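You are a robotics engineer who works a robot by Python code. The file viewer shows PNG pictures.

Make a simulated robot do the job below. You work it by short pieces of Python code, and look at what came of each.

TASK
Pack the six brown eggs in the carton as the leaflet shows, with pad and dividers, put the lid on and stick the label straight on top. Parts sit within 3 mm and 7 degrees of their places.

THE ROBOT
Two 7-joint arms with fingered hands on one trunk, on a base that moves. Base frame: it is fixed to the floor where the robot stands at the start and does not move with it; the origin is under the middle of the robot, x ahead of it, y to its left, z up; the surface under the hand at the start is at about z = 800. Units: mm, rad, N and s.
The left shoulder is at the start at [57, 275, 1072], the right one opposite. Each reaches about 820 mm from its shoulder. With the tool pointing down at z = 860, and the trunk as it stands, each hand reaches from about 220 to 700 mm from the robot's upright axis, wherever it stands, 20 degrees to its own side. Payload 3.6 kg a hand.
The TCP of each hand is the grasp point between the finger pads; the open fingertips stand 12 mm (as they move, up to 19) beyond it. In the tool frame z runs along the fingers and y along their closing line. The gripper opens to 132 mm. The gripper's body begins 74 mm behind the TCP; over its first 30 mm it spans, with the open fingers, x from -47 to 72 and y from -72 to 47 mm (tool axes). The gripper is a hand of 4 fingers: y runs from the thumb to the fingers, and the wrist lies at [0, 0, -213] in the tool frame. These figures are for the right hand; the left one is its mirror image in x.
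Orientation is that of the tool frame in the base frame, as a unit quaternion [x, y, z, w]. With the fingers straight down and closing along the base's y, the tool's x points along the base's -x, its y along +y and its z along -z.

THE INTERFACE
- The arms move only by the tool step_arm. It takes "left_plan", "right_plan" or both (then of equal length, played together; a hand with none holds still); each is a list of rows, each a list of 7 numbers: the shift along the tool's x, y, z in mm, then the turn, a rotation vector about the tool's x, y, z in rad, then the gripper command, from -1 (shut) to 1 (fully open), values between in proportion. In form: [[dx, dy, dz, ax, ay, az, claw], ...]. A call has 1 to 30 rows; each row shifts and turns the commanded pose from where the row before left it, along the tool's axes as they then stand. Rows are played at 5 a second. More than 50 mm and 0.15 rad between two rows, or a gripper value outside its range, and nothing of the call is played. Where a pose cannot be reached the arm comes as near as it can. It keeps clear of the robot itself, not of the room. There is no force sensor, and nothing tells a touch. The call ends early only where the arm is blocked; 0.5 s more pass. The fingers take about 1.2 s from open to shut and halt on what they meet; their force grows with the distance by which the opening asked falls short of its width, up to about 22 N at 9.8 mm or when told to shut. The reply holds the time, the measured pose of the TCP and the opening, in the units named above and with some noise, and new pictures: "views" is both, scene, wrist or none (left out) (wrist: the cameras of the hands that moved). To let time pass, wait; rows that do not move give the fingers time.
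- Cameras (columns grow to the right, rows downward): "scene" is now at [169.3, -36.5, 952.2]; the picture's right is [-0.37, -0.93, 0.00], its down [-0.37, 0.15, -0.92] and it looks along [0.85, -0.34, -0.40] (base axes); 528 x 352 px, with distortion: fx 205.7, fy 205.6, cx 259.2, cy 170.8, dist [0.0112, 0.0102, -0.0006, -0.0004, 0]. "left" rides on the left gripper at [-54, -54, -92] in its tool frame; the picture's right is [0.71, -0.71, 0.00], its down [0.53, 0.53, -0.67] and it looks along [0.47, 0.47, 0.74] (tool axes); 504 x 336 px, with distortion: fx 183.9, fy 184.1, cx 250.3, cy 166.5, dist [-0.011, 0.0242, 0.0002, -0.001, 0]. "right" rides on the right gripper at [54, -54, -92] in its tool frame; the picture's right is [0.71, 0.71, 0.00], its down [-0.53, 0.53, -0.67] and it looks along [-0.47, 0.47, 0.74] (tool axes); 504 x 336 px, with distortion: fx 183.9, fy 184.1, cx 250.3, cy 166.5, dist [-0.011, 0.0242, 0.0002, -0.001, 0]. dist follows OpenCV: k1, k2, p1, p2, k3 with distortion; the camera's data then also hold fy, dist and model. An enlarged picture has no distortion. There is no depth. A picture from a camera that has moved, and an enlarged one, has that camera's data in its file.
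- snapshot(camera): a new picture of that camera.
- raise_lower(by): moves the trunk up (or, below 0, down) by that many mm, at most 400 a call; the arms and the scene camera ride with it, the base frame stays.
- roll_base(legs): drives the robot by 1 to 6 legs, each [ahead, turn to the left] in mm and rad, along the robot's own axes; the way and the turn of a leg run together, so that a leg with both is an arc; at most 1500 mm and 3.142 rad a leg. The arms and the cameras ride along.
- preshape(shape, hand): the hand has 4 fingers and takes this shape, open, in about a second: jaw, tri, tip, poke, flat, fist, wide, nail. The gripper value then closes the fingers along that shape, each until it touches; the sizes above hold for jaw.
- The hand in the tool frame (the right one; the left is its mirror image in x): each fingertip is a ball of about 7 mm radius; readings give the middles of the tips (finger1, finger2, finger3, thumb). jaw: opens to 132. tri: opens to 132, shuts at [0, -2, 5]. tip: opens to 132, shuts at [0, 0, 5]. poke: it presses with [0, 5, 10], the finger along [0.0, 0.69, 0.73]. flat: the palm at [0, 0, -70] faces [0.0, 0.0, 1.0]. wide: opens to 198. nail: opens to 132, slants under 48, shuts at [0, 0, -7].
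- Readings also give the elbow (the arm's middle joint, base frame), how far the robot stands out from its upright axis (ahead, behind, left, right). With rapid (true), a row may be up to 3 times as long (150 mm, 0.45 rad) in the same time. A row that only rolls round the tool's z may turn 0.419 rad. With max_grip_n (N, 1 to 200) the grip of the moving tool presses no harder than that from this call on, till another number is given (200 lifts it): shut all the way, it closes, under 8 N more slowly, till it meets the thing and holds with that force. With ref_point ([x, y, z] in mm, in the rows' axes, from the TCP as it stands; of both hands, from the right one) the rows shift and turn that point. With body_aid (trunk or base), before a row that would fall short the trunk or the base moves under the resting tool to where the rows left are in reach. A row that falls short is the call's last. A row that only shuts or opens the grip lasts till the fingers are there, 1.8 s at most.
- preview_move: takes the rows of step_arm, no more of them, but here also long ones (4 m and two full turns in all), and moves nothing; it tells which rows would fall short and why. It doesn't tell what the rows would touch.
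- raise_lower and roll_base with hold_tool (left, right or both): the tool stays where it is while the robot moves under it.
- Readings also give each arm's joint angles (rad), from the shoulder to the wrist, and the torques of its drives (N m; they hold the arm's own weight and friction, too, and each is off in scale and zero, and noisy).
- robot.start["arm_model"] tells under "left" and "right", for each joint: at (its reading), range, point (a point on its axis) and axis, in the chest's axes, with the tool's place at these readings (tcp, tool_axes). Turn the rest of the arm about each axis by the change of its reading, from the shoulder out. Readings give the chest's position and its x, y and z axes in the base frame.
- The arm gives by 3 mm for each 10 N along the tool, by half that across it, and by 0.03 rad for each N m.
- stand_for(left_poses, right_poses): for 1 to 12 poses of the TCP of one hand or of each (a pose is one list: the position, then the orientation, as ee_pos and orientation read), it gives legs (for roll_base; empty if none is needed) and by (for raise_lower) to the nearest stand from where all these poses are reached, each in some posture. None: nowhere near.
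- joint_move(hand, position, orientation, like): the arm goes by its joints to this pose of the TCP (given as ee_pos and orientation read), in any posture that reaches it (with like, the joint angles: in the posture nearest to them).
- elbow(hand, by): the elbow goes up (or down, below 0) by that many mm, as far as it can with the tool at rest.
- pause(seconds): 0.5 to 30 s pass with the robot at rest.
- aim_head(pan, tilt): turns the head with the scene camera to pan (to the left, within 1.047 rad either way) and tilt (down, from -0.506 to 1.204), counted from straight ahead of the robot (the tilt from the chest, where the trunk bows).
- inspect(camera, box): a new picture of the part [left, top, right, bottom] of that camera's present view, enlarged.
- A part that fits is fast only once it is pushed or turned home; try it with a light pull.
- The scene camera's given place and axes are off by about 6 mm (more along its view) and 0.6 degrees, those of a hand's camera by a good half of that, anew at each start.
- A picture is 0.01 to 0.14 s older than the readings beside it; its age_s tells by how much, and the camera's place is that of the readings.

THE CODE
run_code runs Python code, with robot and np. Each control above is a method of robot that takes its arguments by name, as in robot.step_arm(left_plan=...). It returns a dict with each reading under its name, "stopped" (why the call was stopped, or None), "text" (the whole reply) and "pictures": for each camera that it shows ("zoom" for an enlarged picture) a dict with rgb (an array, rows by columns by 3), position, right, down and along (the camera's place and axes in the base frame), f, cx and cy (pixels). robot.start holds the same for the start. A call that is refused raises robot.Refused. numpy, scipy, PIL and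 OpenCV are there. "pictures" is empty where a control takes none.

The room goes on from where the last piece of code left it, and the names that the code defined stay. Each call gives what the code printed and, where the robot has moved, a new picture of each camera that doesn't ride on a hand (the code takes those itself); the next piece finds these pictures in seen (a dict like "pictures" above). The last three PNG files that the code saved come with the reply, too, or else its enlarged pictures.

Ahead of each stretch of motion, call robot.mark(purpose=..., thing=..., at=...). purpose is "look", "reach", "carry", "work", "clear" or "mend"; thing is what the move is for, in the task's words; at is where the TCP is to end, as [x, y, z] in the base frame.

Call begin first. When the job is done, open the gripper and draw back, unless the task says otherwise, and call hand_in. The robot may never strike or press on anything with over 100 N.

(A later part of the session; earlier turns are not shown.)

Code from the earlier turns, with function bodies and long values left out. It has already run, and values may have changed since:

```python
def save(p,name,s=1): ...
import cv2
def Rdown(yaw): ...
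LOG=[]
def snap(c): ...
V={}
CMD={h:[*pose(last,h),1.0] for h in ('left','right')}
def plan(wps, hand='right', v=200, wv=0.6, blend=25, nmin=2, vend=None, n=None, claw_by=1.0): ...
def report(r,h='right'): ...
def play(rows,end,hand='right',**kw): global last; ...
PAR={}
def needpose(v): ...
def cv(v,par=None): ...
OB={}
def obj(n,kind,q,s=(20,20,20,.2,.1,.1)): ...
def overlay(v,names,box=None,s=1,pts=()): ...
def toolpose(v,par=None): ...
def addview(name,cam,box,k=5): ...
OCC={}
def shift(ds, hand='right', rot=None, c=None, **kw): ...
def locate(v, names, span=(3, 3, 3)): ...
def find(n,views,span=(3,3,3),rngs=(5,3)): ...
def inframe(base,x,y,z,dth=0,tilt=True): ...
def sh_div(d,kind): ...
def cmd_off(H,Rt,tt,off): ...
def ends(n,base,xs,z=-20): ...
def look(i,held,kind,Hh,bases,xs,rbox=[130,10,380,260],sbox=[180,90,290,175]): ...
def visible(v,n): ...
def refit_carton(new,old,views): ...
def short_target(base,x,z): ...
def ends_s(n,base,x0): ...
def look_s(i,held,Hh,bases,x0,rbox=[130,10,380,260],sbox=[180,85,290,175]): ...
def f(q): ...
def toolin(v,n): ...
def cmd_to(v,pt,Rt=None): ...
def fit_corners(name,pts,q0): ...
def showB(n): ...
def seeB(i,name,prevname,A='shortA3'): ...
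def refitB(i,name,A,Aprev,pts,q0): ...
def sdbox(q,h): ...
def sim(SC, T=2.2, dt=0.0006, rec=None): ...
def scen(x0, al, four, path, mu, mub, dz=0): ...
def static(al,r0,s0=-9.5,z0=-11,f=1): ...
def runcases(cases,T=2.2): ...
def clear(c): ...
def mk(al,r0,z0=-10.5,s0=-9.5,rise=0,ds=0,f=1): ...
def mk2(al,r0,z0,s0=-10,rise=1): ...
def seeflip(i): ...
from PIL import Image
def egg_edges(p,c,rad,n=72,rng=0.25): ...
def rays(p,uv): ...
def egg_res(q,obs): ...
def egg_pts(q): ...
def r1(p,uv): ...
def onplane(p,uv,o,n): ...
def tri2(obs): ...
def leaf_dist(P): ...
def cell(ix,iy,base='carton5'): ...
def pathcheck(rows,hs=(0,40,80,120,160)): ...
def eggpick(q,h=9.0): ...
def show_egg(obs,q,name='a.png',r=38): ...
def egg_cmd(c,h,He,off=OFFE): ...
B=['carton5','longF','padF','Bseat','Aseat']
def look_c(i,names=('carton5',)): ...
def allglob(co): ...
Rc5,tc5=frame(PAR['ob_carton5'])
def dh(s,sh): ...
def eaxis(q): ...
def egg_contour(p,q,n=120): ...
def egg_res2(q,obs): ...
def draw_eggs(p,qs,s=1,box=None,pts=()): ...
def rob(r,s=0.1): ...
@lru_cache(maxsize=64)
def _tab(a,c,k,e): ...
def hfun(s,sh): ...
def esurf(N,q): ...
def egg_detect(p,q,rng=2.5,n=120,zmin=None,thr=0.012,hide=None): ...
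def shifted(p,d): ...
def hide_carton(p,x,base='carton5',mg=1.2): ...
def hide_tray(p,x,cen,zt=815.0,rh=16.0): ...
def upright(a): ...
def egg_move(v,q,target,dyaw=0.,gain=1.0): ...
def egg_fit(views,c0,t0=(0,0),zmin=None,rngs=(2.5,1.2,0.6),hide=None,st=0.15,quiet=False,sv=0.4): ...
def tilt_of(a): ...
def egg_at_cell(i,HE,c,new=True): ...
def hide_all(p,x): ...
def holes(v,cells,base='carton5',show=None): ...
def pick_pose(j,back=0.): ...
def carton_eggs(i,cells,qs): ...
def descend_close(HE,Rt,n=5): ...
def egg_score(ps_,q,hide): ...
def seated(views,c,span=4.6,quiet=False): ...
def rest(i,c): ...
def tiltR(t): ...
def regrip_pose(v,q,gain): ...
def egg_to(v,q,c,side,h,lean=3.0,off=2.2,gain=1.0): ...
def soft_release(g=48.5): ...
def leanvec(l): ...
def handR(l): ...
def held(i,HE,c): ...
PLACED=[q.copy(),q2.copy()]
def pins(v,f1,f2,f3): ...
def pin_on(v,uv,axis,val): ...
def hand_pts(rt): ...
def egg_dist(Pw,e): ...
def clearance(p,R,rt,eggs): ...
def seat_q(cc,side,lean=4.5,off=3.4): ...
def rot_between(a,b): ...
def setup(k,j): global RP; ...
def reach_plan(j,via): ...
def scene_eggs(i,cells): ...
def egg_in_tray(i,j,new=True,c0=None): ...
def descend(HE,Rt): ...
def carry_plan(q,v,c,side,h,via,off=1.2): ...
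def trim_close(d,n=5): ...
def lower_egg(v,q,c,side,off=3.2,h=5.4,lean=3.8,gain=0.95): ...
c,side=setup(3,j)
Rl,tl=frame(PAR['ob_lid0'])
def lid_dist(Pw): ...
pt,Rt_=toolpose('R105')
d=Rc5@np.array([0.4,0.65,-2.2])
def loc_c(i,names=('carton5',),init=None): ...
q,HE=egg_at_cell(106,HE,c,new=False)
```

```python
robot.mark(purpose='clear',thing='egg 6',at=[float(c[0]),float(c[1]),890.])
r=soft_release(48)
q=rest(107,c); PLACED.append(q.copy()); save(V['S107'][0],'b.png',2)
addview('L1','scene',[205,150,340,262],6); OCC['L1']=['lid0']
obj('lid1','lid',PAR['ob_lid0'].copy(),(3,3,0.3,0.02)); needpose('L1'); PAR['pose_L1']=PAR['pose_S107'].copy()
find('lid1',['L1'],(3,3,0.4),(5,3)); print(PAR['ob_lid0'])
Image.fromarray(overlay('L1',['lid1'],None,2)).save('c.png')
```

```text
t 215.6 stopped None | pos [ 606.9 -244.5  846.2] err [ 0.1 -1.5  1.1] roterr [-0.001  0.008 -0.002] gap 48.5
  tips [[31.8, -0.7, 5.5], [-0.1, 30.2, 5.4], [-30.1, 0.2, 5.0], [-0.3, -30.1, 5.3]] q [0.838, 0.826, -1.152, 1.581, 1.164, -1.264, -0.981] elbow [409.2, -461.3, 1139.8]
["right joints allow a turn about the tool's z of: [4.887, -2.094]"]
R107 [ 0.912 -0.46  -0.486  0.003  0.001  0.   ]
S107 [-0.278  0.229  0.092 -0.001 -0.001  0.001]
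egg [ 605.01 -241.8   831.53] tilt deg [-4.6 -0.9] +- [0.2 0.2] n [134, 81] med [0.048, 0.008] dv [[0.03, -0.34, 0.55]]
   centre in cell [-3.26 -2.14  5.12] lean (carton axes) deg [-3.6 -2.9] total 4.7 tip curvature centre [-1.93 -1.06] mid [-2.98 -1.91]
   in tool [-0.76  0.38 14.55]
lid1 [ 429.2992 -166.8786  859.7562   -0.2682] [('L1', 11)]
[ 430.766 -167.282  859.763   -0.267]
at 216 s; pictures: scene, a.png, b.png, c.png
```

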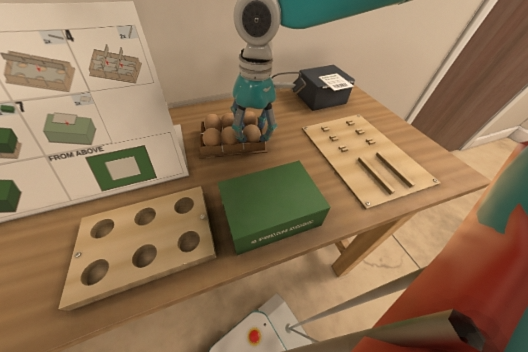

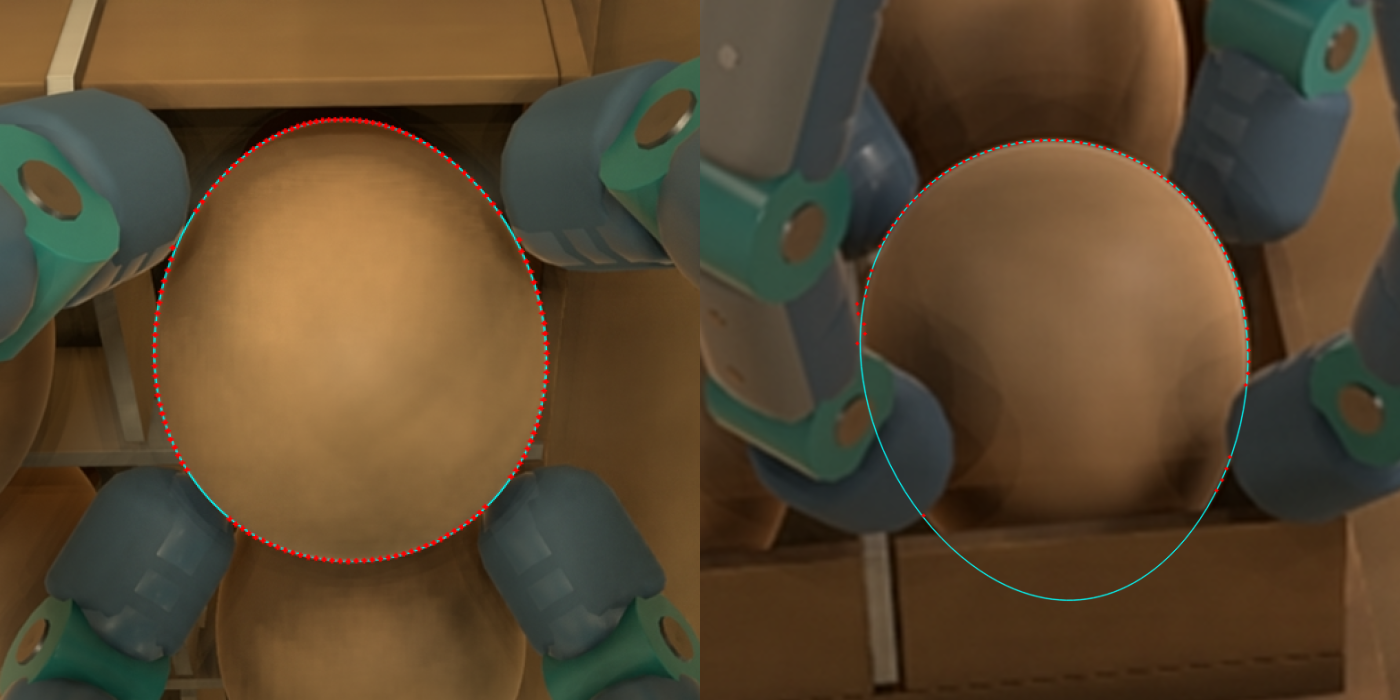

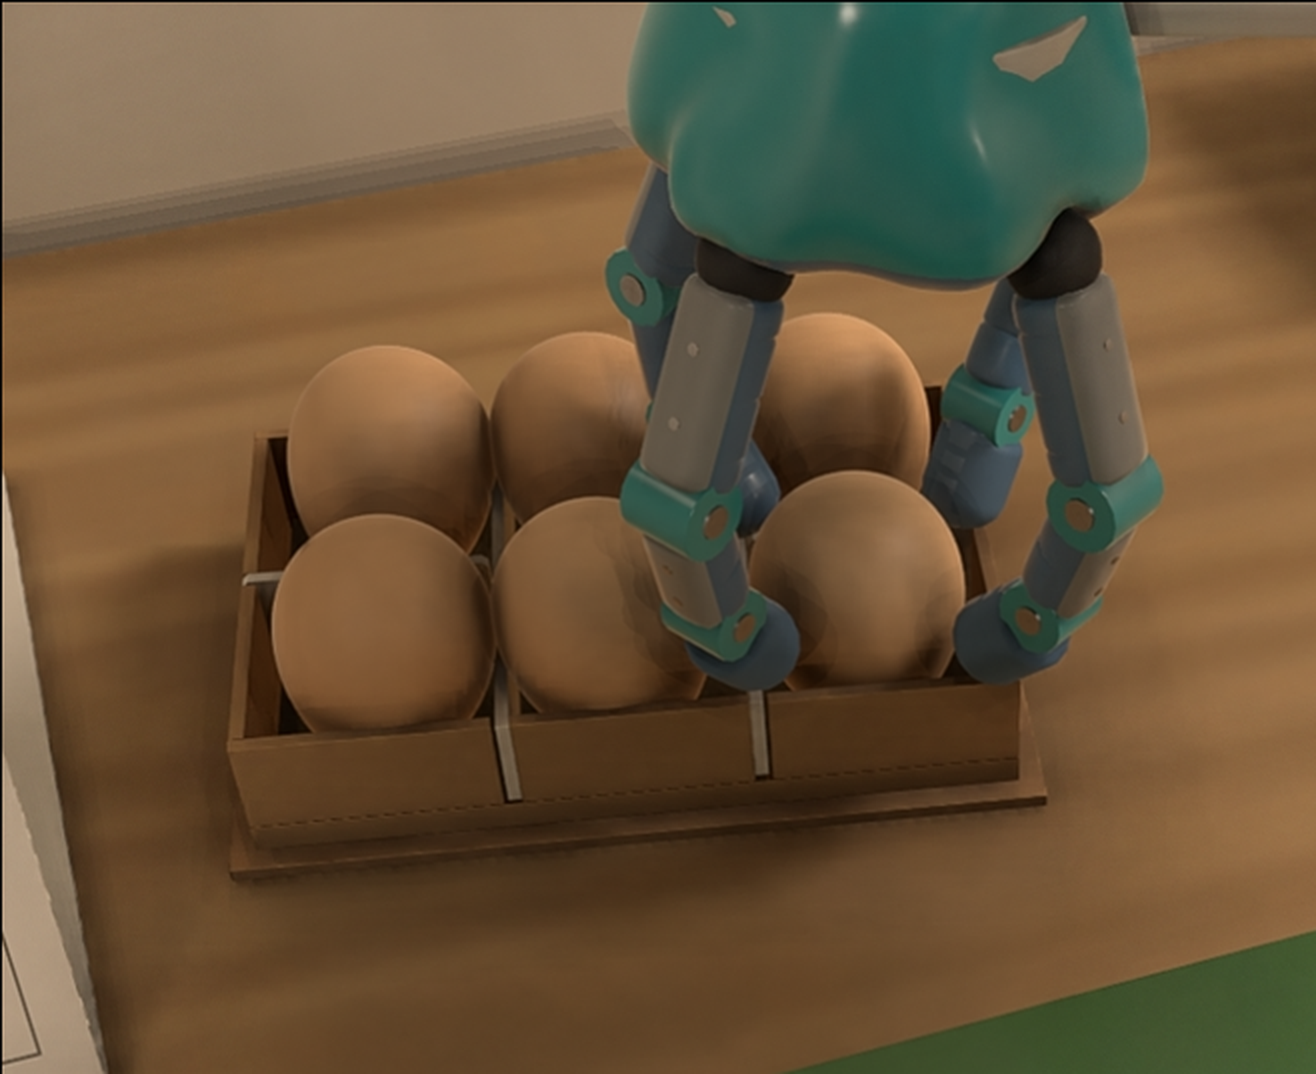

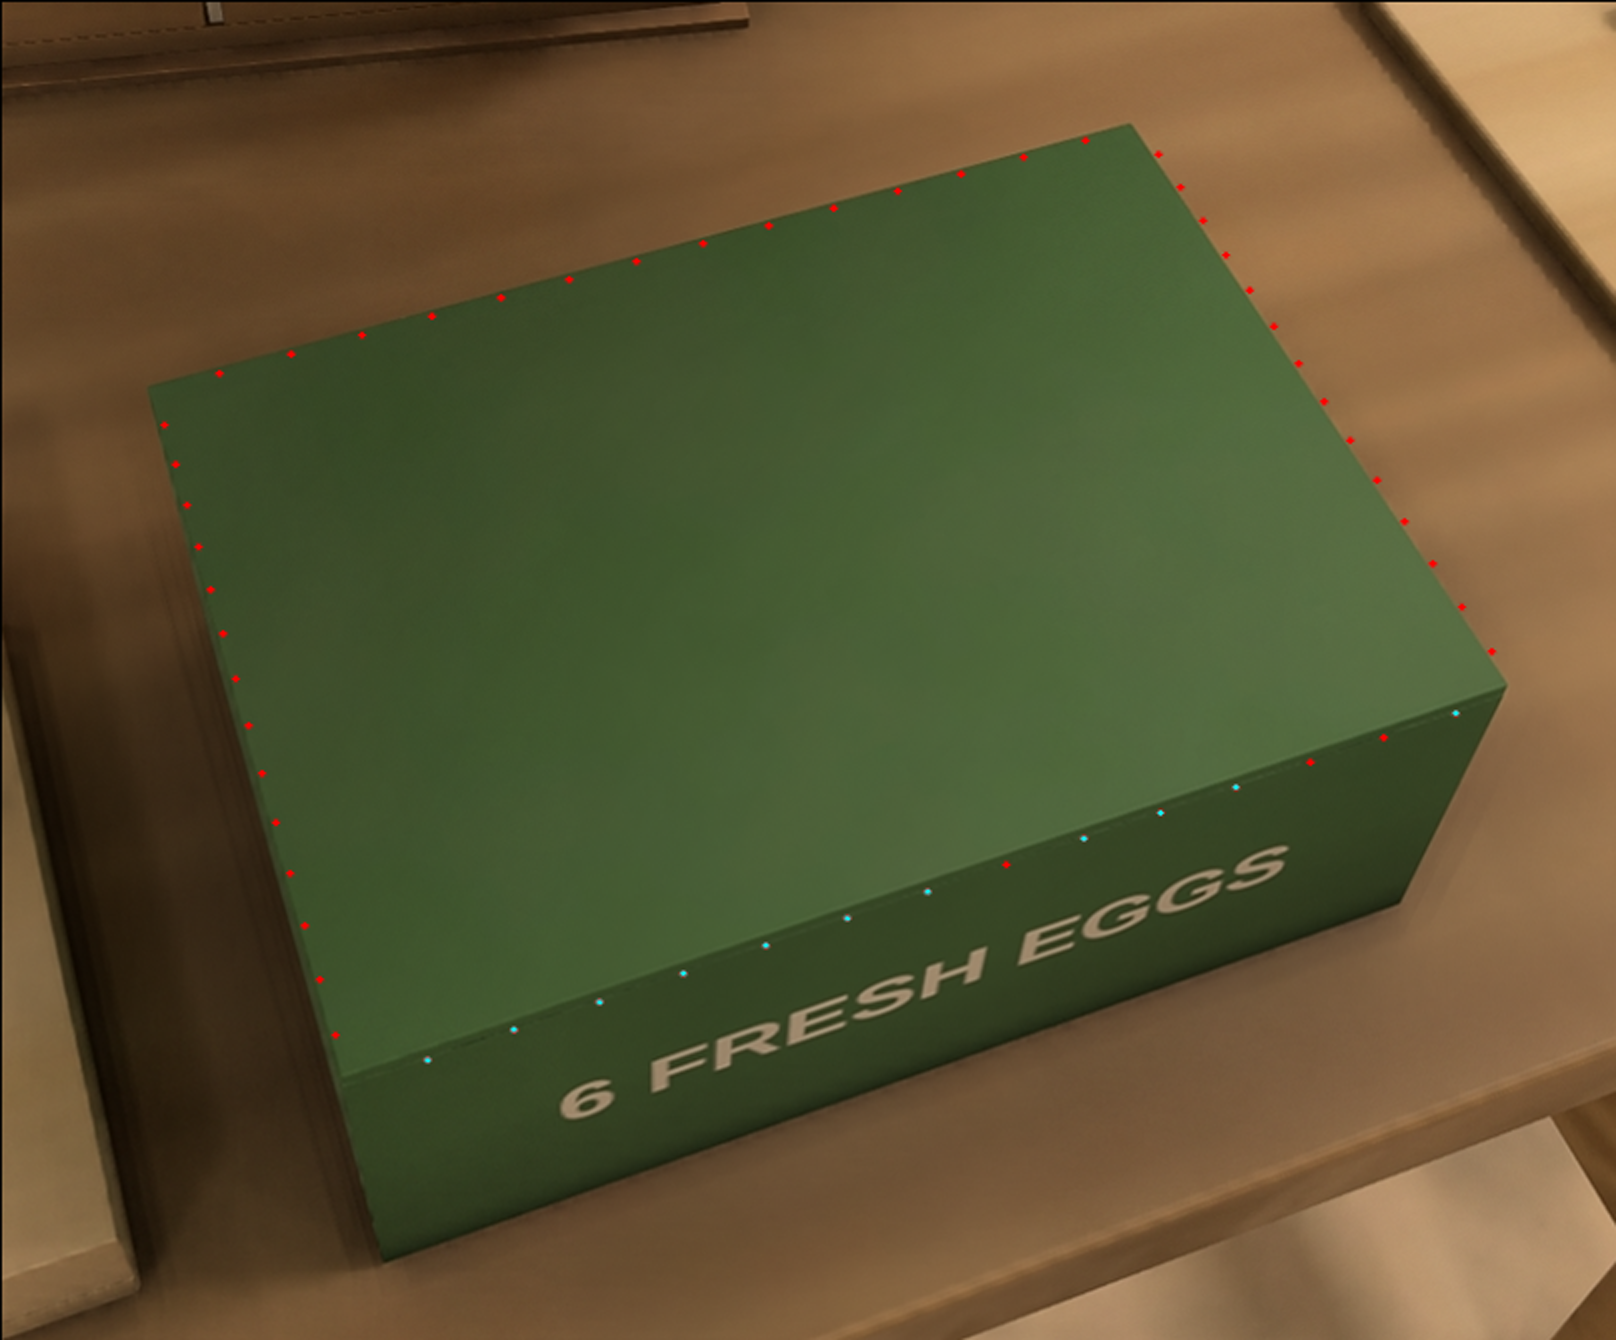

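```python
for s in LOG[:16]:
    print(s['t'],np.round(s['right_ee_pos'],0),s.get('right_shape'),s['right_finger_gap'],s['right_fingertips'])
print([k for k in V if k[0]=='R' and k[1:].isdigit() and int(k[1:])<12])
for k,n_ in (('R6','a.png'),('S6','b.png')):
    im=V[k][0]['rgb']; sc=min(1500/im.shape[1],1300/im.shape[0]); Image.fromarray(cv2.resize(im,None,fx=sc,fy=sc,interpolation=cv2.INTER_AREA)).save(n_)
```

```text
11.0 [ 365. -447.  864.] jaw 55.9 [[33.5, -0.1, 4.1], [-0.5, 32.3, 5.6], [-32.8, -0.9, 5.0], [-0.3, -33.8, 4.7]]
12.9 [ 363. -444.  825.] jaw 46.4 [[30.7, 0.9, 4.9], [0.0, 30.7, 4.8], [-31.4, 0.7, 4.6], [0.1, -31.5, 5.6]]
13.8 [ 363. -444.  825.] jaw 33.4 [[25.1, 0.2, 6.6], [0.4, 24.3, 4.8], [-24.6, 0.5, 5.2], [-0.5, -24.4, 6.6]]
15.3 [ 362. -444.  856.] jaw 35.4 [[24.3, 0.5, 4.7], [-0.6, 24.0, 5.3], [-24.0, 0.5, 5.3], [0.0, -23.6, 4.4]]
19.1 [ 637. -234.  847.] jaw 35.3 [[24.3, 0.5, 4.7], [-0.6, 24.0, 5.3], [-24.0, 0.5, 5.3], [0.0, -23.6, 4.4]]
20.4 [ 640. -237.  838.] jaw 35.4 [[24.3, 0.5, 4.7], [-0.6, 24.0, 5.3], [-24.0, 0.5, 5.3], [0.0, -23.6, 4.4]]
22.4 [ 640. -236.  834.] jaw 35.2 [[24.3, 0.5, 4.7], [-0.6, 24.0, 5.3], [-24.0, 0.5, 5.3], [0.0, -23.6, 4.4]]
24.3 [ 638. -236.  816.] jaw 35.2 [[24.3, 0.5, 4.7], [-0.6, 24.0, 5.3], [-24.0, 0.5, 5.3], [0.0, -23.6, 4.4]]
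25.5 [ 639. -236.  817.] jaw 45.4 [[28.4, -0.1, 5.2], [0.2, 29.6, 4.7], [-28.7, -0.6, 5.5], [-0.3, -30.1, 4.9]]
29.4 [ 533. -466.  822.] jaw 25.1 [[19.5, -0.3, 5.7], [0.3, 18.4, 5.1], [-20.3, -0.1, 5.1], [0.3, -19.9, 5.1]]
30.7 [ 534. -466.  822.] jaw 3.0 [[7.9, 0.1, 4.5], [0.6, 8.1, 6.0], [-8.7, -0.9, 4.5], [-0.3, -8.3, 4.6]]
32.1 [ 533. -463.  855.] jaw 4.1 [[7.9, 0.1, 4.5], [-0.3, 7.7, 4.8], [-8.7, -0.9, 4.5], [-0.3, -8.3, 4.6]]
35.8 [ 652. -214.  850.] jaw 4.1 [[7.9, 0.1, 4.5], [-0.3, 7.7, 4.8], [-8.7, -0.9, 4.5], [0.3, -7.5, 4.4]]
36.8 [ 649. -213.  845.] jaw 4.1 [[7.9, 0.1, 4.5], [-0.3, 7.7, 4.8], [-8.7, -0.9, 4.5], [0.3, -7.5, 4.4]]
37.9 [ 648. -214.  843.] jaw 4.1 [[7.9, 0.1, 4.5], [-0.3, 7.7, 4.8], [-8.7, -0.9, 4.5], [0.3, -7.5, 4.4]]
39.1 [ 647. -214.  834.] jaw 4.1 [[7.9, 0.1, 4.5], [-0.1, 7.3, 5.1], [-8.7, -0.9, 4.5], [0.3, -7.5, 4.4]]
['R3', 'R4', 'R5', 'R6', 'R7', 'R8', 'R9', 'R10', 'R11']
at 216 s; pictures: a.png, b.png
```

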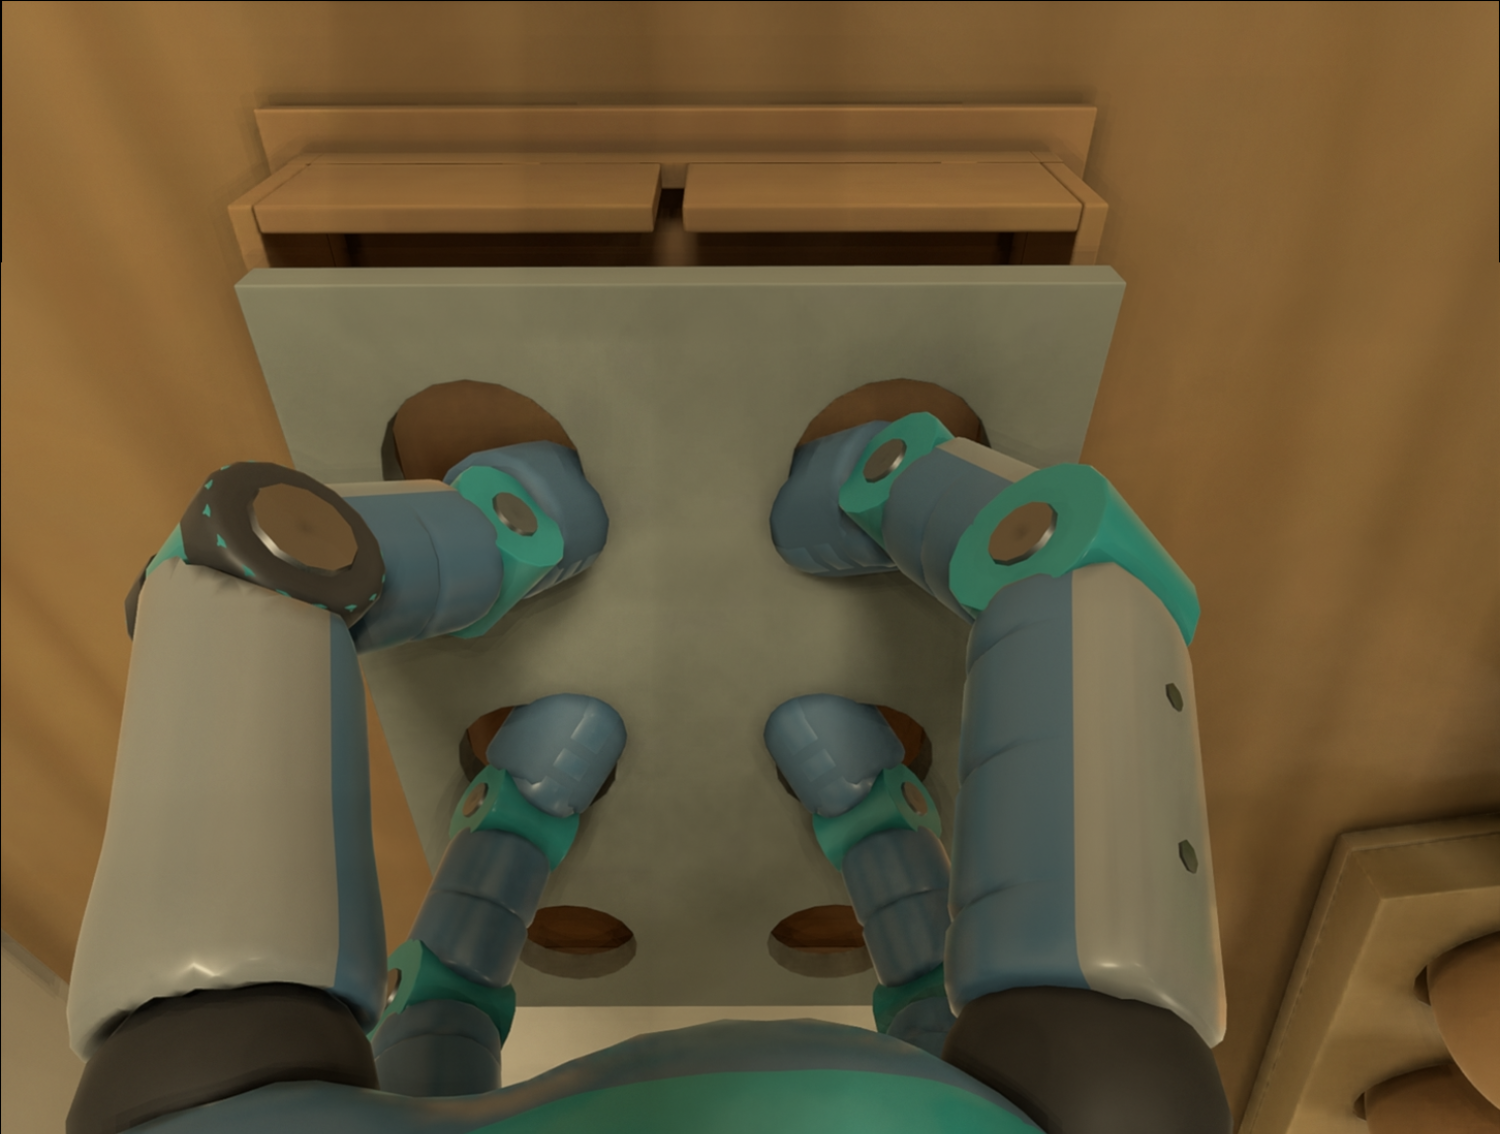

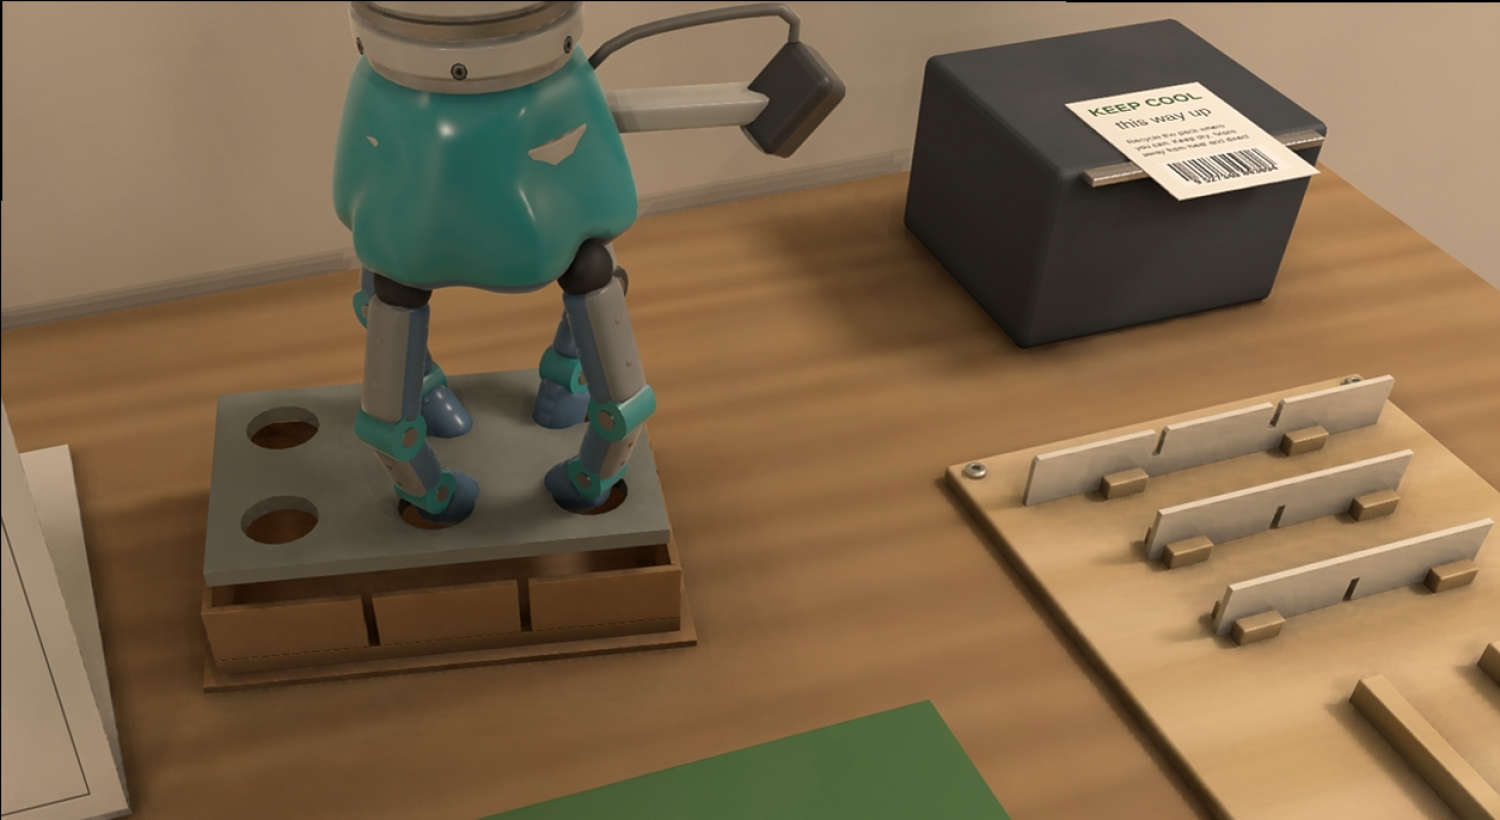

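```python
p=snap('scene'); save(p,'s.png',2)
addview('S108','scene',[205,150,340,262],6); save(V['S108'][0],'lid.png',1)
print(V['S108'][0]['rgb'].shape, V['S108'][0]['position'])
print(OB['lid0'] if 'lid0' in OB else OB.keys()); print(PAR.keys() if isinstance(PAR,dict) else type(PAR))
print(Rl,tl)
```

```text
(670, 808, 3) [ 296.9  -46.3 1136.1]
lid
dict_keys(['cam_scene', 'cam_right', 'dim_pad', 'dim_carton', 'dim_lid', 'dim_label', 'dim_long', 'dim_short', 'pose_S0', 'pose_R0', 'pose_S1', 'pose_S2', 'pose_R1', 'pose_R2', 'pose_R3', 'pose_S3', 'pt_scrFL', 'pt_scrNL', 'pt_scrNR', 'pt_scrFR', 'pt_scrE', 'pt_leafB', 'ob_pad0', 'ob_carton0', 'ob_lid0', 'ob_label0', 'ob_long0', 'ob_shortB0', 'ob_shortA0', 'fing', 'ob_pad1', 'pose_R4', 'pose_S4', 'pose_R5', 'pose_S5', 'pose_R6', 'ob_pad2', 'pose_S6', 'pose_R7', 'ob_pad3', 'pose_S7', 'pose_R8', 'ob_pad4', 'pose_S8', 'pose_R9', 'ob_pad5', 'pose_S9', 'ob_carton1', 'pose_R10', 'pose_S10', 'ob_padF', 'pose_R11', 'pose_S11', 'pose_R12', 'ob_long1', 'pose_S12', 'pose_R13', 'ob_long2', 'pose_S13', 'pose_R14', 'ob_long3', 'pose_S14', 'pose_R15', 'ob_long4', 'pose_S15', 'pose_R16', 'ob_long5', 'pose_S16', 'pose_R17', 'ob_long6', 'pose_S17', 'ob_carton2', 'pose_R18', 'pose_S18', 'pose_R19', 'ob_sB1', 'pose_S19', 'ob_longF', 'pose_R20', 'ob_sB2', 'pose_S20', 'pose_R21', 'ob_sB3', 'pose_S21', 'pose_R22', 'ob_sB4', 'pose_S22', 'pose_R23', 'ob_sB5', 'pose_S23', 'pose_R24', 'ob_sB6', 'pose_S24', 'ob_carton3', 'pose_R25', 'pose_S25', 'ob_sB7', 'pose_R26', 'pose_S26', 'ob_Bf', 'ob_shortA1', 'ob_carton4', 'pose_R27', 'pose_S27', 'pose_R28', 'pose_S28', 'pose_R29', 'pose_S29', 'pose_R30', 'pose_S30', 'ob_Bg', 'ob_shortA2', 'pose_S31', 'pose_R31', 'ob_Bh', 'ob_shortA3', 'ob_Bi', 'pose_S32', 'pose_R32', 'ob_shortA4', 'ob_Bj', 'ob_shortA5', 'pose_R33',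 'pose_S33', 'pose_R34', 'pose_S34', 'pose_R35', 'pose_S35', 'pose_R36', 'pose_S36', 'ob_Bk', 'pose_R37', 'ob_Bl', 'pose_S37', 'pose_R38', 'ob_Bm', 'pose_S38', 'pose_R39', 'ob_Bn', 'pose_S39', 'pose_R40', 'ob_Bo', 'pose_S40', 'pose_R41', 'ob_Bp', 'pose_S41', 'pose_R42', 'ob_Bq', 'pose_S42', 'ob_A6', 'pose_R45', 'ob_carton5', 'pose_S45', 'pose_R46', 'pose_R47', 'ob_A7', 'ob_Bseat', 'pose_R48', 'ob_A8', 'pose_S48', 'pose_R49', 'ob_A9', 'pose_S49', 'pose_R50', 'ob_A10', 'pose_S50', 'pose_R51', 'ob_A11', 'pose_S51', 'pose_E1', 'pose_R53', 'pose_R54', 'pose_R55', 'pose_R56', 'ob_Aseat', 'pose_R57', 'pose_S57', 'pose_E2', 'pose_R58', 'pose_S58', 'pose_R59', 'pose_S59', 'pose_R60', 'pose_S60', 'pose_R61', 'pose_S61', 'pose_R62', 'pose_R63', 'pose_S63', 'pose_R64', 'pose_S64', 'pose_R65', 'pose_S65', 'pose_R66', 'pose_S66', 'pose_R67', 'pose_S67', 'pose_R68', 'pose_S68', 'pose_R69', 'pose_S69', 'pose_R70', 'pose_S70', 'pose_R71', 'pose_S71', 'pose_R72', 'pose_S72', 'pose_R73', 'pose_S73', 'pose_R74', 'pose_S74', 'pose_R75', 'pose_S75', 'pose_R76', 'pose_S76', 'pose_R77', 'pose_S77', 'pose_R78', 'pose_S78', 'pose_R79', 'pose_S79', 'pose_R80', 'pose_S80', 'pose_R81', 'pose_S81', 'pose_R82', 'pose_R83', 'pose_R84', 'pose_S84', 'pose_R85', 'pose_S85', 'pose_R86', 'pose_S86', 'pose_R87', 'pose_S87', 'pose_R88', 'pose_S88', 'pose_R89', 'pose_R90', 'pose_R91', 'pose_S91', 'pose_R92', 'pose_S92', 'pose_R93', 'pose_S93', 'pose_R94', 'pose_S94', 'pose_R95', 'pose_S95', 'pose_R96', 'pose_R97', 'pose_R98', 'pose_S98', 'pose_R99', 'pose_S99', 'pose_R100', 'pose_S100', 'pose_R101', 'pose_R102', 'pose_R103', 'pose_R104', 'pose_S104', 'pose_R105', 'pose_S105', 'pose_R106', 'pose_S106', 'pose_R107', 'pose_S107', 'ob_lid1', 'pose_L1'])
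[[-0.263  0.965  0.   ]
 [-0.965 -0.263  0.   ]
 [ 0.     0.     1.   ]] [ 430.766 -167.282  859.763]
at 216 s; pictures: s.png, lid.png
```

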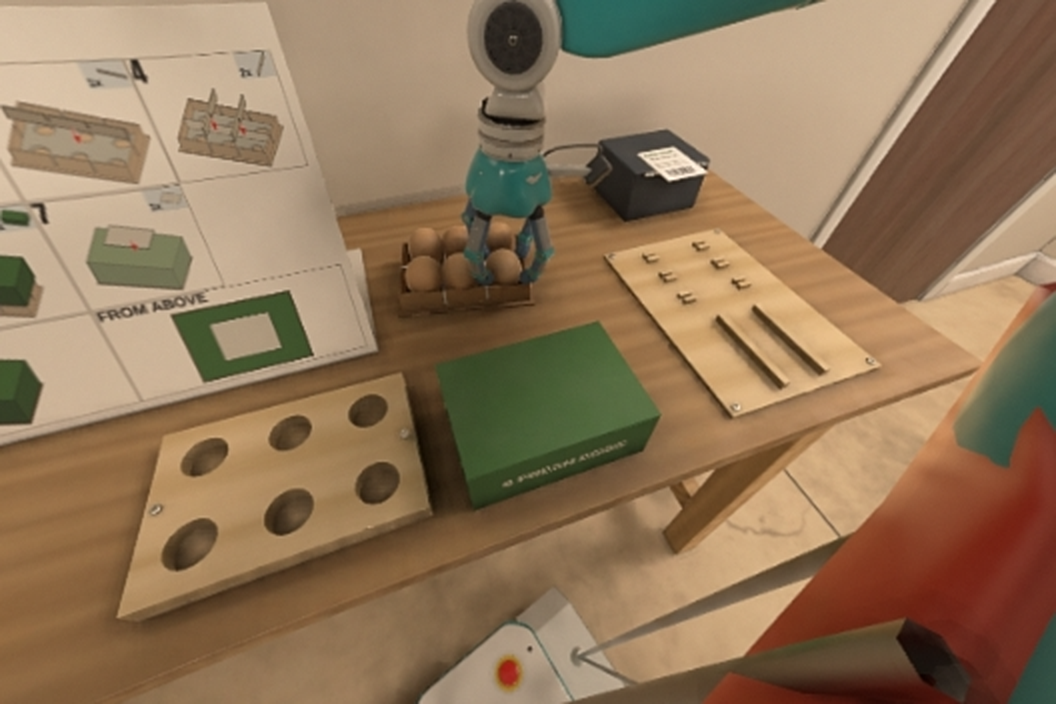

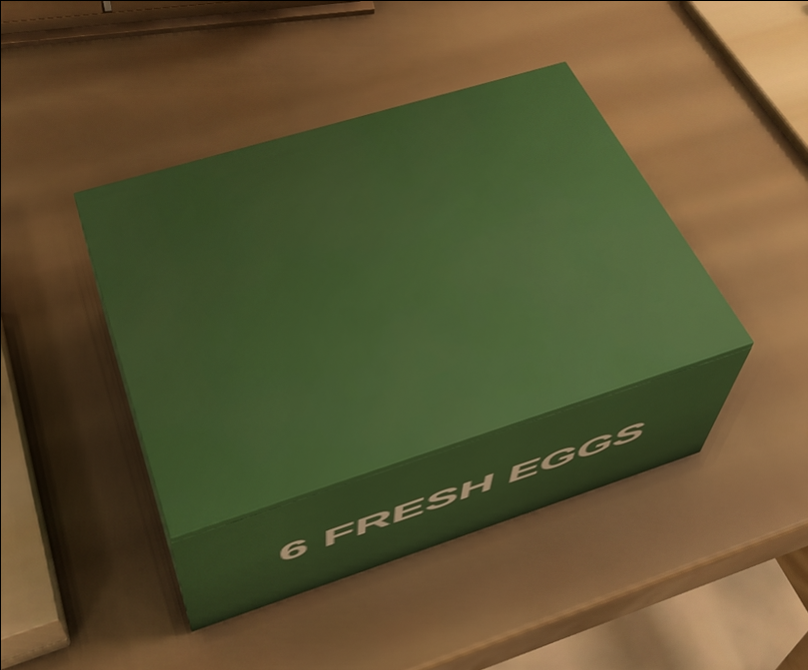

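```python
r=robot.inspect(camera='scene',box=[0,85,195,215]); save(r['pictures']['zoom'],'lf.png',1)
r=robot.inspect(camera='scene',box=[285,55,370,115]); save(r['pictures']['zoom'],'lb.png',2)
for k in ['dim_lid','dim_label','dim_carton','ob_lid0','ob_label0','cam_scene','cam_right','fing']: print(k,PAR[k])
```

```text
dim_lid [155.291 107.124]
dim_label [80.553 60.185]
dim_carton [148.851 100.3     2.964 158.896 109.962  26.169   3.423  48.382]
ob_lid0 [ 430.766 -167.282  859.763   -0.267]
ob_label0 [ 619.189 -527.537  873.206    1.299]
cam_scene [ 3.337  8.52  -9.158 -0.005  0.005  0.008]
cam_right [ 3.685  0.888 -6.279 -0.001  0.006  0.006]
fing [ 46.056  -5.996   7.15   53.344 -33.89    8.329]
at 216 s; pictures: lf.png, lb.png
```

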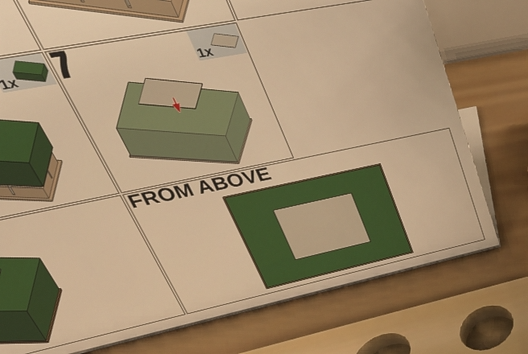

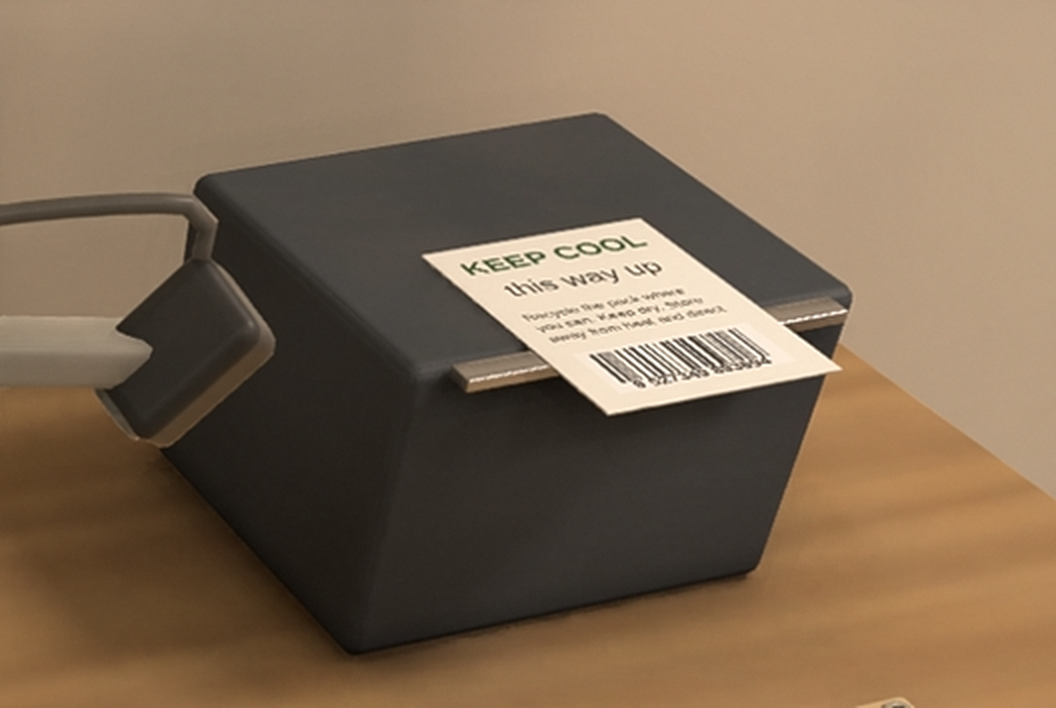

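```python
p0,R0,c0=CMD['right']
a=p0-8*R0[:,2]; b=a+np.array([0,0,22.]); c=b+np.array([-12,4,28.])
robot.mark(purpose='clear',thing='egg',at=[float(x) for x in c])
rows,end=plan([(a,None,None),(b,None,None),(c,Rdown(0.2),None)],v=90,blend=8)
print(len(rows)); print(np.round(rows,2))
r=play(rows,end); report(r)
addview('R109','right',[110,0,400,260],5); save(V['R109'][0],'a.png')
addview('S109','scene',[180,85,290,175],6); save(V['S109'][0],'b.png')
```

```text
6
[[ -0.08   0.1   -7.32   0.     0.     0.    -0.27]
 [ -0.49   0.63 -12.57   0.     0.     0.    -0.27]
 [  0.59   1.61 -12.25   0.01   0.     0.01  -0.27]
 [  3.37   3.42 -11.56   0.03   0.02   0.04  -0.27]
 [  3.59   2.81 -10.11   0.02   0.02   0.04  -0.27]
 [  1.57   0.99  -4.11   0.01   0.01   0.02  -0.27]]
t 217.1 stopped None | pos [ 593.5 -239.2  903.8] err [-1.   0.4  0.7] roterr [-0.     0.002  0.004] gap 48.7
  tips [[31.8, -0.7, 5.5], [-0.1, 30.2, 5.4], [-30.1, 0.2, 5.0], [-0.3, -30.9, 4.1]] q [0.93, 0.871, -1.147, 1.728, 1.21, -1.431, -0.764] elbow [419.2, -466.2, 1168.6]
["right joints allow a turn about the tool's z of: [4.189, -2.269]"]
t 217.1 stopped None | pos [ 593.5 -239.2  903.8] err [-1.   0.4  0.7] roterr [-0.     0.002  0.004] gap 48.7
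  tips [[31.8, -0.7, 5.5], [-0.1, 30.2, 5.4], [-30.1, 0.2, 5.0], [-0.3, -30.9, 4.1]] q [0.93, 0.871, -1.147, 1.728, 1.21, -1.431, -0.764] elbow [419.2, -466.2, 1168.6]
at 217 s; pictures: scene, a.png, b.png
```

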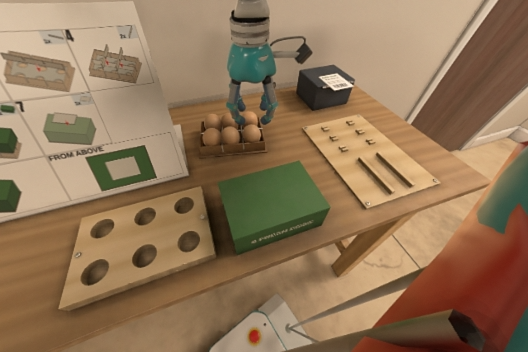

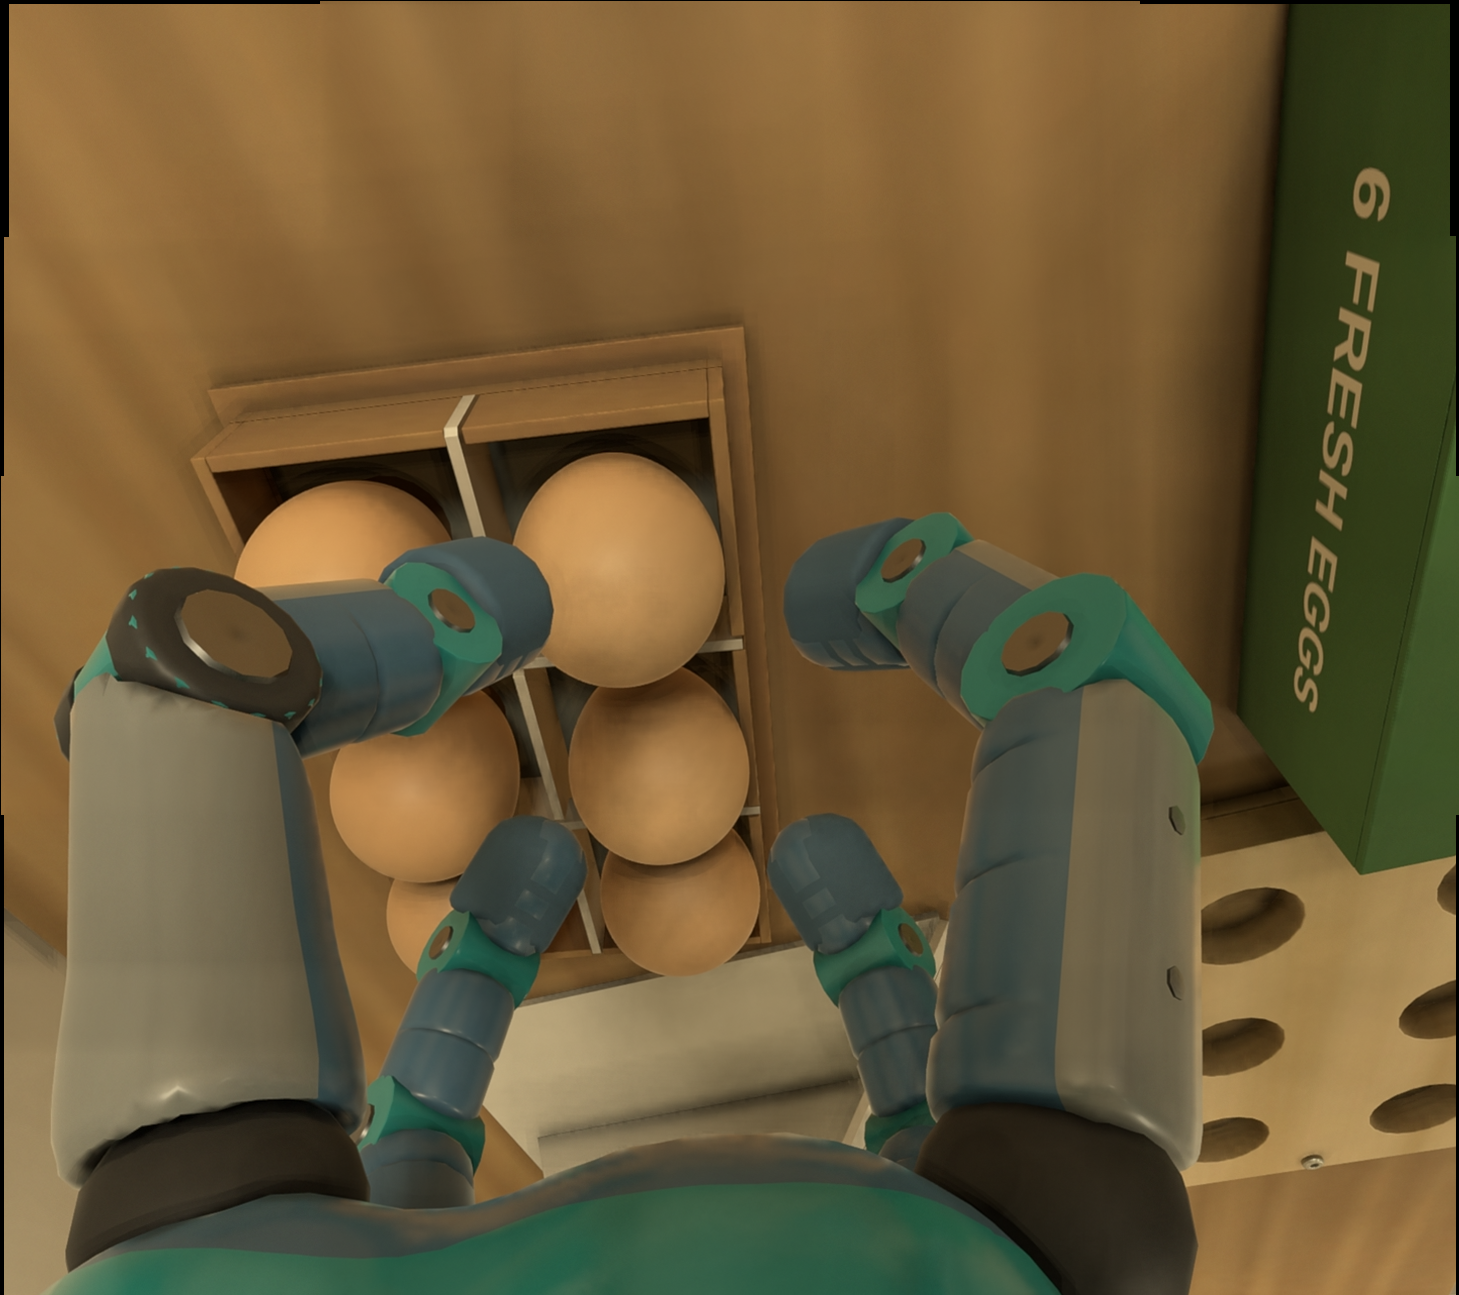

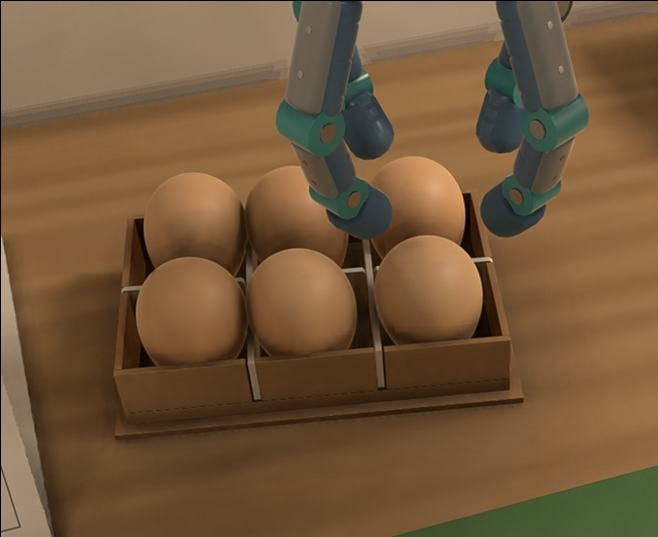

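```python
try:
    loc_c(109,B)
except Exception as e: print('loc',e)
for ix in (-1,0,1):
    for iy in (-1,1):
        try:
            print(ix,iy,end=' '); seated(['R109','S109'],cell(ix,iy))
        except Exception as e: print('err',e)
print(cv('S109').keys()); print(cv('S109')['position'],cv('R109')['position'],toolpose('R109'))
```

```text
R109 [-0.15  -0.654  0.888 -0.    -0.001  0.002]
S109 [-0.093  0.165 -0.066 -0.001 -0.001  0.001]
-1 -1 egg [ 645.56 -161.29  831.53] tilt deg [ 4.5 -9.4] +- [0.3 0.4] n [100, 101] med [0.056, 0.044] dv [[0.39, -0.32, 0.1]]
   centre in cell [ 3.51 -3.23  5.11] lean (carton axes) deg [ 8.2 -6.2] total 10.4 tip curvature centre [ 0.49 -0.96] mid [ 2.86 -2.74]
-1 1 egg [ 694.88 -187.34  831.45] tilt deg [11.2  2.6] +- [0.7 1.2] n [28, 93] med [0.004, 0.044] dv [[0.05, -0.11, 0.01]]
   centre in cell [3.91 4.1  5.03] lean (carton axes) deg [8.7 7.4] total 11.5 tip curvature centre [0.73 1.4 ] mid [3.23 3.52]
0 -1 egg [ 626.45 -197.77  831.61] tilt deg [-8.5 -2.2] +- [0.3 0.2] n [115, 98] med [0.05, 0.046] dv [[-0.1, -0.22, 0.42]]
   centre in cell [-3.76 -3.39  5.2 ] lean (carton axes) deg [-6.5 -5.9] total 8.8 tip curvature centre [-1.4  -1.25] mid [-3.26 -2.93]
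0 1 egg [ 675.05 -223.72  831.86] tilt deg [-1.5  8.3] +- [0.3 0.3] n [92, 59] med [0.007, 0.059] dv [[-0.33, 0.37, 0.15]]
   centre in cell [-3.12  3.25  5.45] lean (carton axes) deg [-5.2  6.7] total 8.5 tip curvature centre [-1.21  0.8 ] mid [-2.71  2.73]
1 -1 egg [ 604.88 -242.05  831.98] tilt deg [-5.4 -1.4] +- [0.2 0.2] n [127, 104] med [0.043, 0.049] dv [[0.11, -0.18, 0.13]]
   centre in cell [-2.97 -2.14  5.57] lean (carton axes) deg [-4.1 -3.7] total 5.5 tip curvature centre [-1.46 -0.79] mid [-2.65 -1.85]
1 1 egg [ 652.96 -267.01  831.8 ] tilt deg [-1.3  6.3] +- [0.3 0.4] n [59, 76] med [0.048, 0.051] dv [[0.08, -0.09, -0.2]]
   centre in cell [-2.96  3.58  5.39] lean (carton axes) deg [-4.  5.] total 6.4 tip curvature centre [-1.48  1.76] mid [-2.65  3.19]
dict_keys(['rgb', 'f', 'cx', 'cy', 'cam', 'position', 'right', 'down', 'along', 'spread', 'st', 'cmd', 'gx', 'gy', 'fm'])
[ 284.755  -41.767 1137.304] [ 545.368 -303.208 1001.076] (array([ 592.413, -238.524,  903.457]), array([[-0.979, -0.202, -0.002],
       [-0.202,  0.979, -0.004],
       [ 0.003, -0.004, -1.   ]]))
at 217 s; pictures: none, as the robot has not moved
```

```python
print(PAR['dim_pad'], PLACED if len(str(PLACED))<600 else list(PLACED))
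for k in V:
    if k[0]=='S' and k[1:].isdigit() and int(k[1:])>=57:
        d=V[k][0]; st=d.get('st')
        print(k, st.get('t') if isinstance(st,dict) else None, np.round(st['right_ee_pos']) if isinstance(st,dict) else None, d['rgb'].shape[:2], end=' | ')
```

```text
[141.361  92.99   48.451  11.901] [array([ 694.447, -186.374,  831.872,   20.928,   27.73 ,    0.172,    0.015,    0.115,   -0.007]), array([ 647.004, -161.809,  831.739,   20.928,   27.73 ,    0.172,    0.015,    0.069,   -0.109]), array([ 675.103, -223.795,  832.016,   20.928,   27.73 ,    0.172,    0.015,   -0.027,    0.118]), array([ 627.154, -198.692,  832.051,   20.928,   27.73 ,    0.172,    0.015,   -0.106,   -0.017]), array([ 652.845, -266.883,  831.864,   20.928,   27.73 ,    0.172,    0.015,   -0.008,    0.106]), array([ 605.015, -241.798,  831.534,   20.928,   27.73 ,    0.172,    0.015,   -0.08 ,   -0.017])]
S57 126.6 [ 694. -184.  857.] (537, 658) | S58 128.7 [ 695. -185.  856.] (537, 658) | S59 129.9 [ 695. -184.  848.] (537, 658) | S60 131.0 [ 695. -182.  848.] (537, 658) | S61 134.1 [532.  15. 871.] (537, 658) | S63 140.6 [ 650. -162.  855.] (537, 658) | S64 141.9 [ 650. -163.  849.] (537, 658) | S65 142.6 [ 650. -163.  848.] (537, 658) | S66 143.3 [ 650. -162.  847.] (537, 658) | S67 144.0 [ 649. -162.  848.] (537, 658) | S68 144.7 [ 649. -162.  848.] (537, 658) | S69 146.8 [ 655. -164.  847.] (537, 658) | S70 148.1 [ 651. -160.  849.] (537, 658) | S71 148.8 [ 649. -160.  848.] (537, 658) | S72 150.4 [ 648. -161.  846.] (537, 658) | S73 152.3 [ 698. -180.  861.] (537, 658) | S74 154.6 [ 703. -182.  847.] (537, 658) | S75 156.0 [ 696. -183.  850.] (537, 658) | S76 157.3 [ 697. -184.  849.] (537, 658) | S77 159.0 [ 696. -183.  849.] (537, 658) | S78 161.3 [ 694. -187.  847.] (537, 658) |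 S79 162.6 [ 693. -185.  849.] (537, 658) | S80 164.0 [ 694. -186.  850.] (537, 658) | S81 167.2 [544.  74. 872.] (537, 658) | S84 173.8 [ 673. -226.  855.] (537, 658) | S85 174.9 [ 675. -226.  849.] (537, 658) | S86 175.3 [ 677. -226.  848.] (537, 658) | S87 176.9 [ 676. -227.  847.] (537, 658) | S88 180.4 [482.  90. 871.] (537, 658) | S91 187.2 [ 626. -205.  855.] (537, 658) | S92 188.3 [ 628. -205.  848.] (537, 658) | S93 189.0 [ 628. -204.  848.] (537, 658) | S94 190.5 [ 628. -204.  848.] (537, 658) | S95 193.5 [461.  30. 874.] (537, 658) | S98 200.0 [ 651. -270.  855.] (537, 658) | S99 201.3 [ 652. -270.  848.] (537, 658) | S100 203.0 [ 652. -269.  847.] (537, 658) | S104 212.3 [ 607. -249.  855.] (537, 658) | S105 213.3 [ 604. -244.  849.] (537, 658) | S106 213.9 [ 606. -244.  847.] (537, 658) | S107 215.6 [ 607. -244.  846.] (537, 658) | S108 215.6 [ 607. -244.  846.] (670, 808) | S109 217.1 [ 594. -239.  904.] (537, 658) |
at 217 s; pictures: none, as the robot has not moved
```

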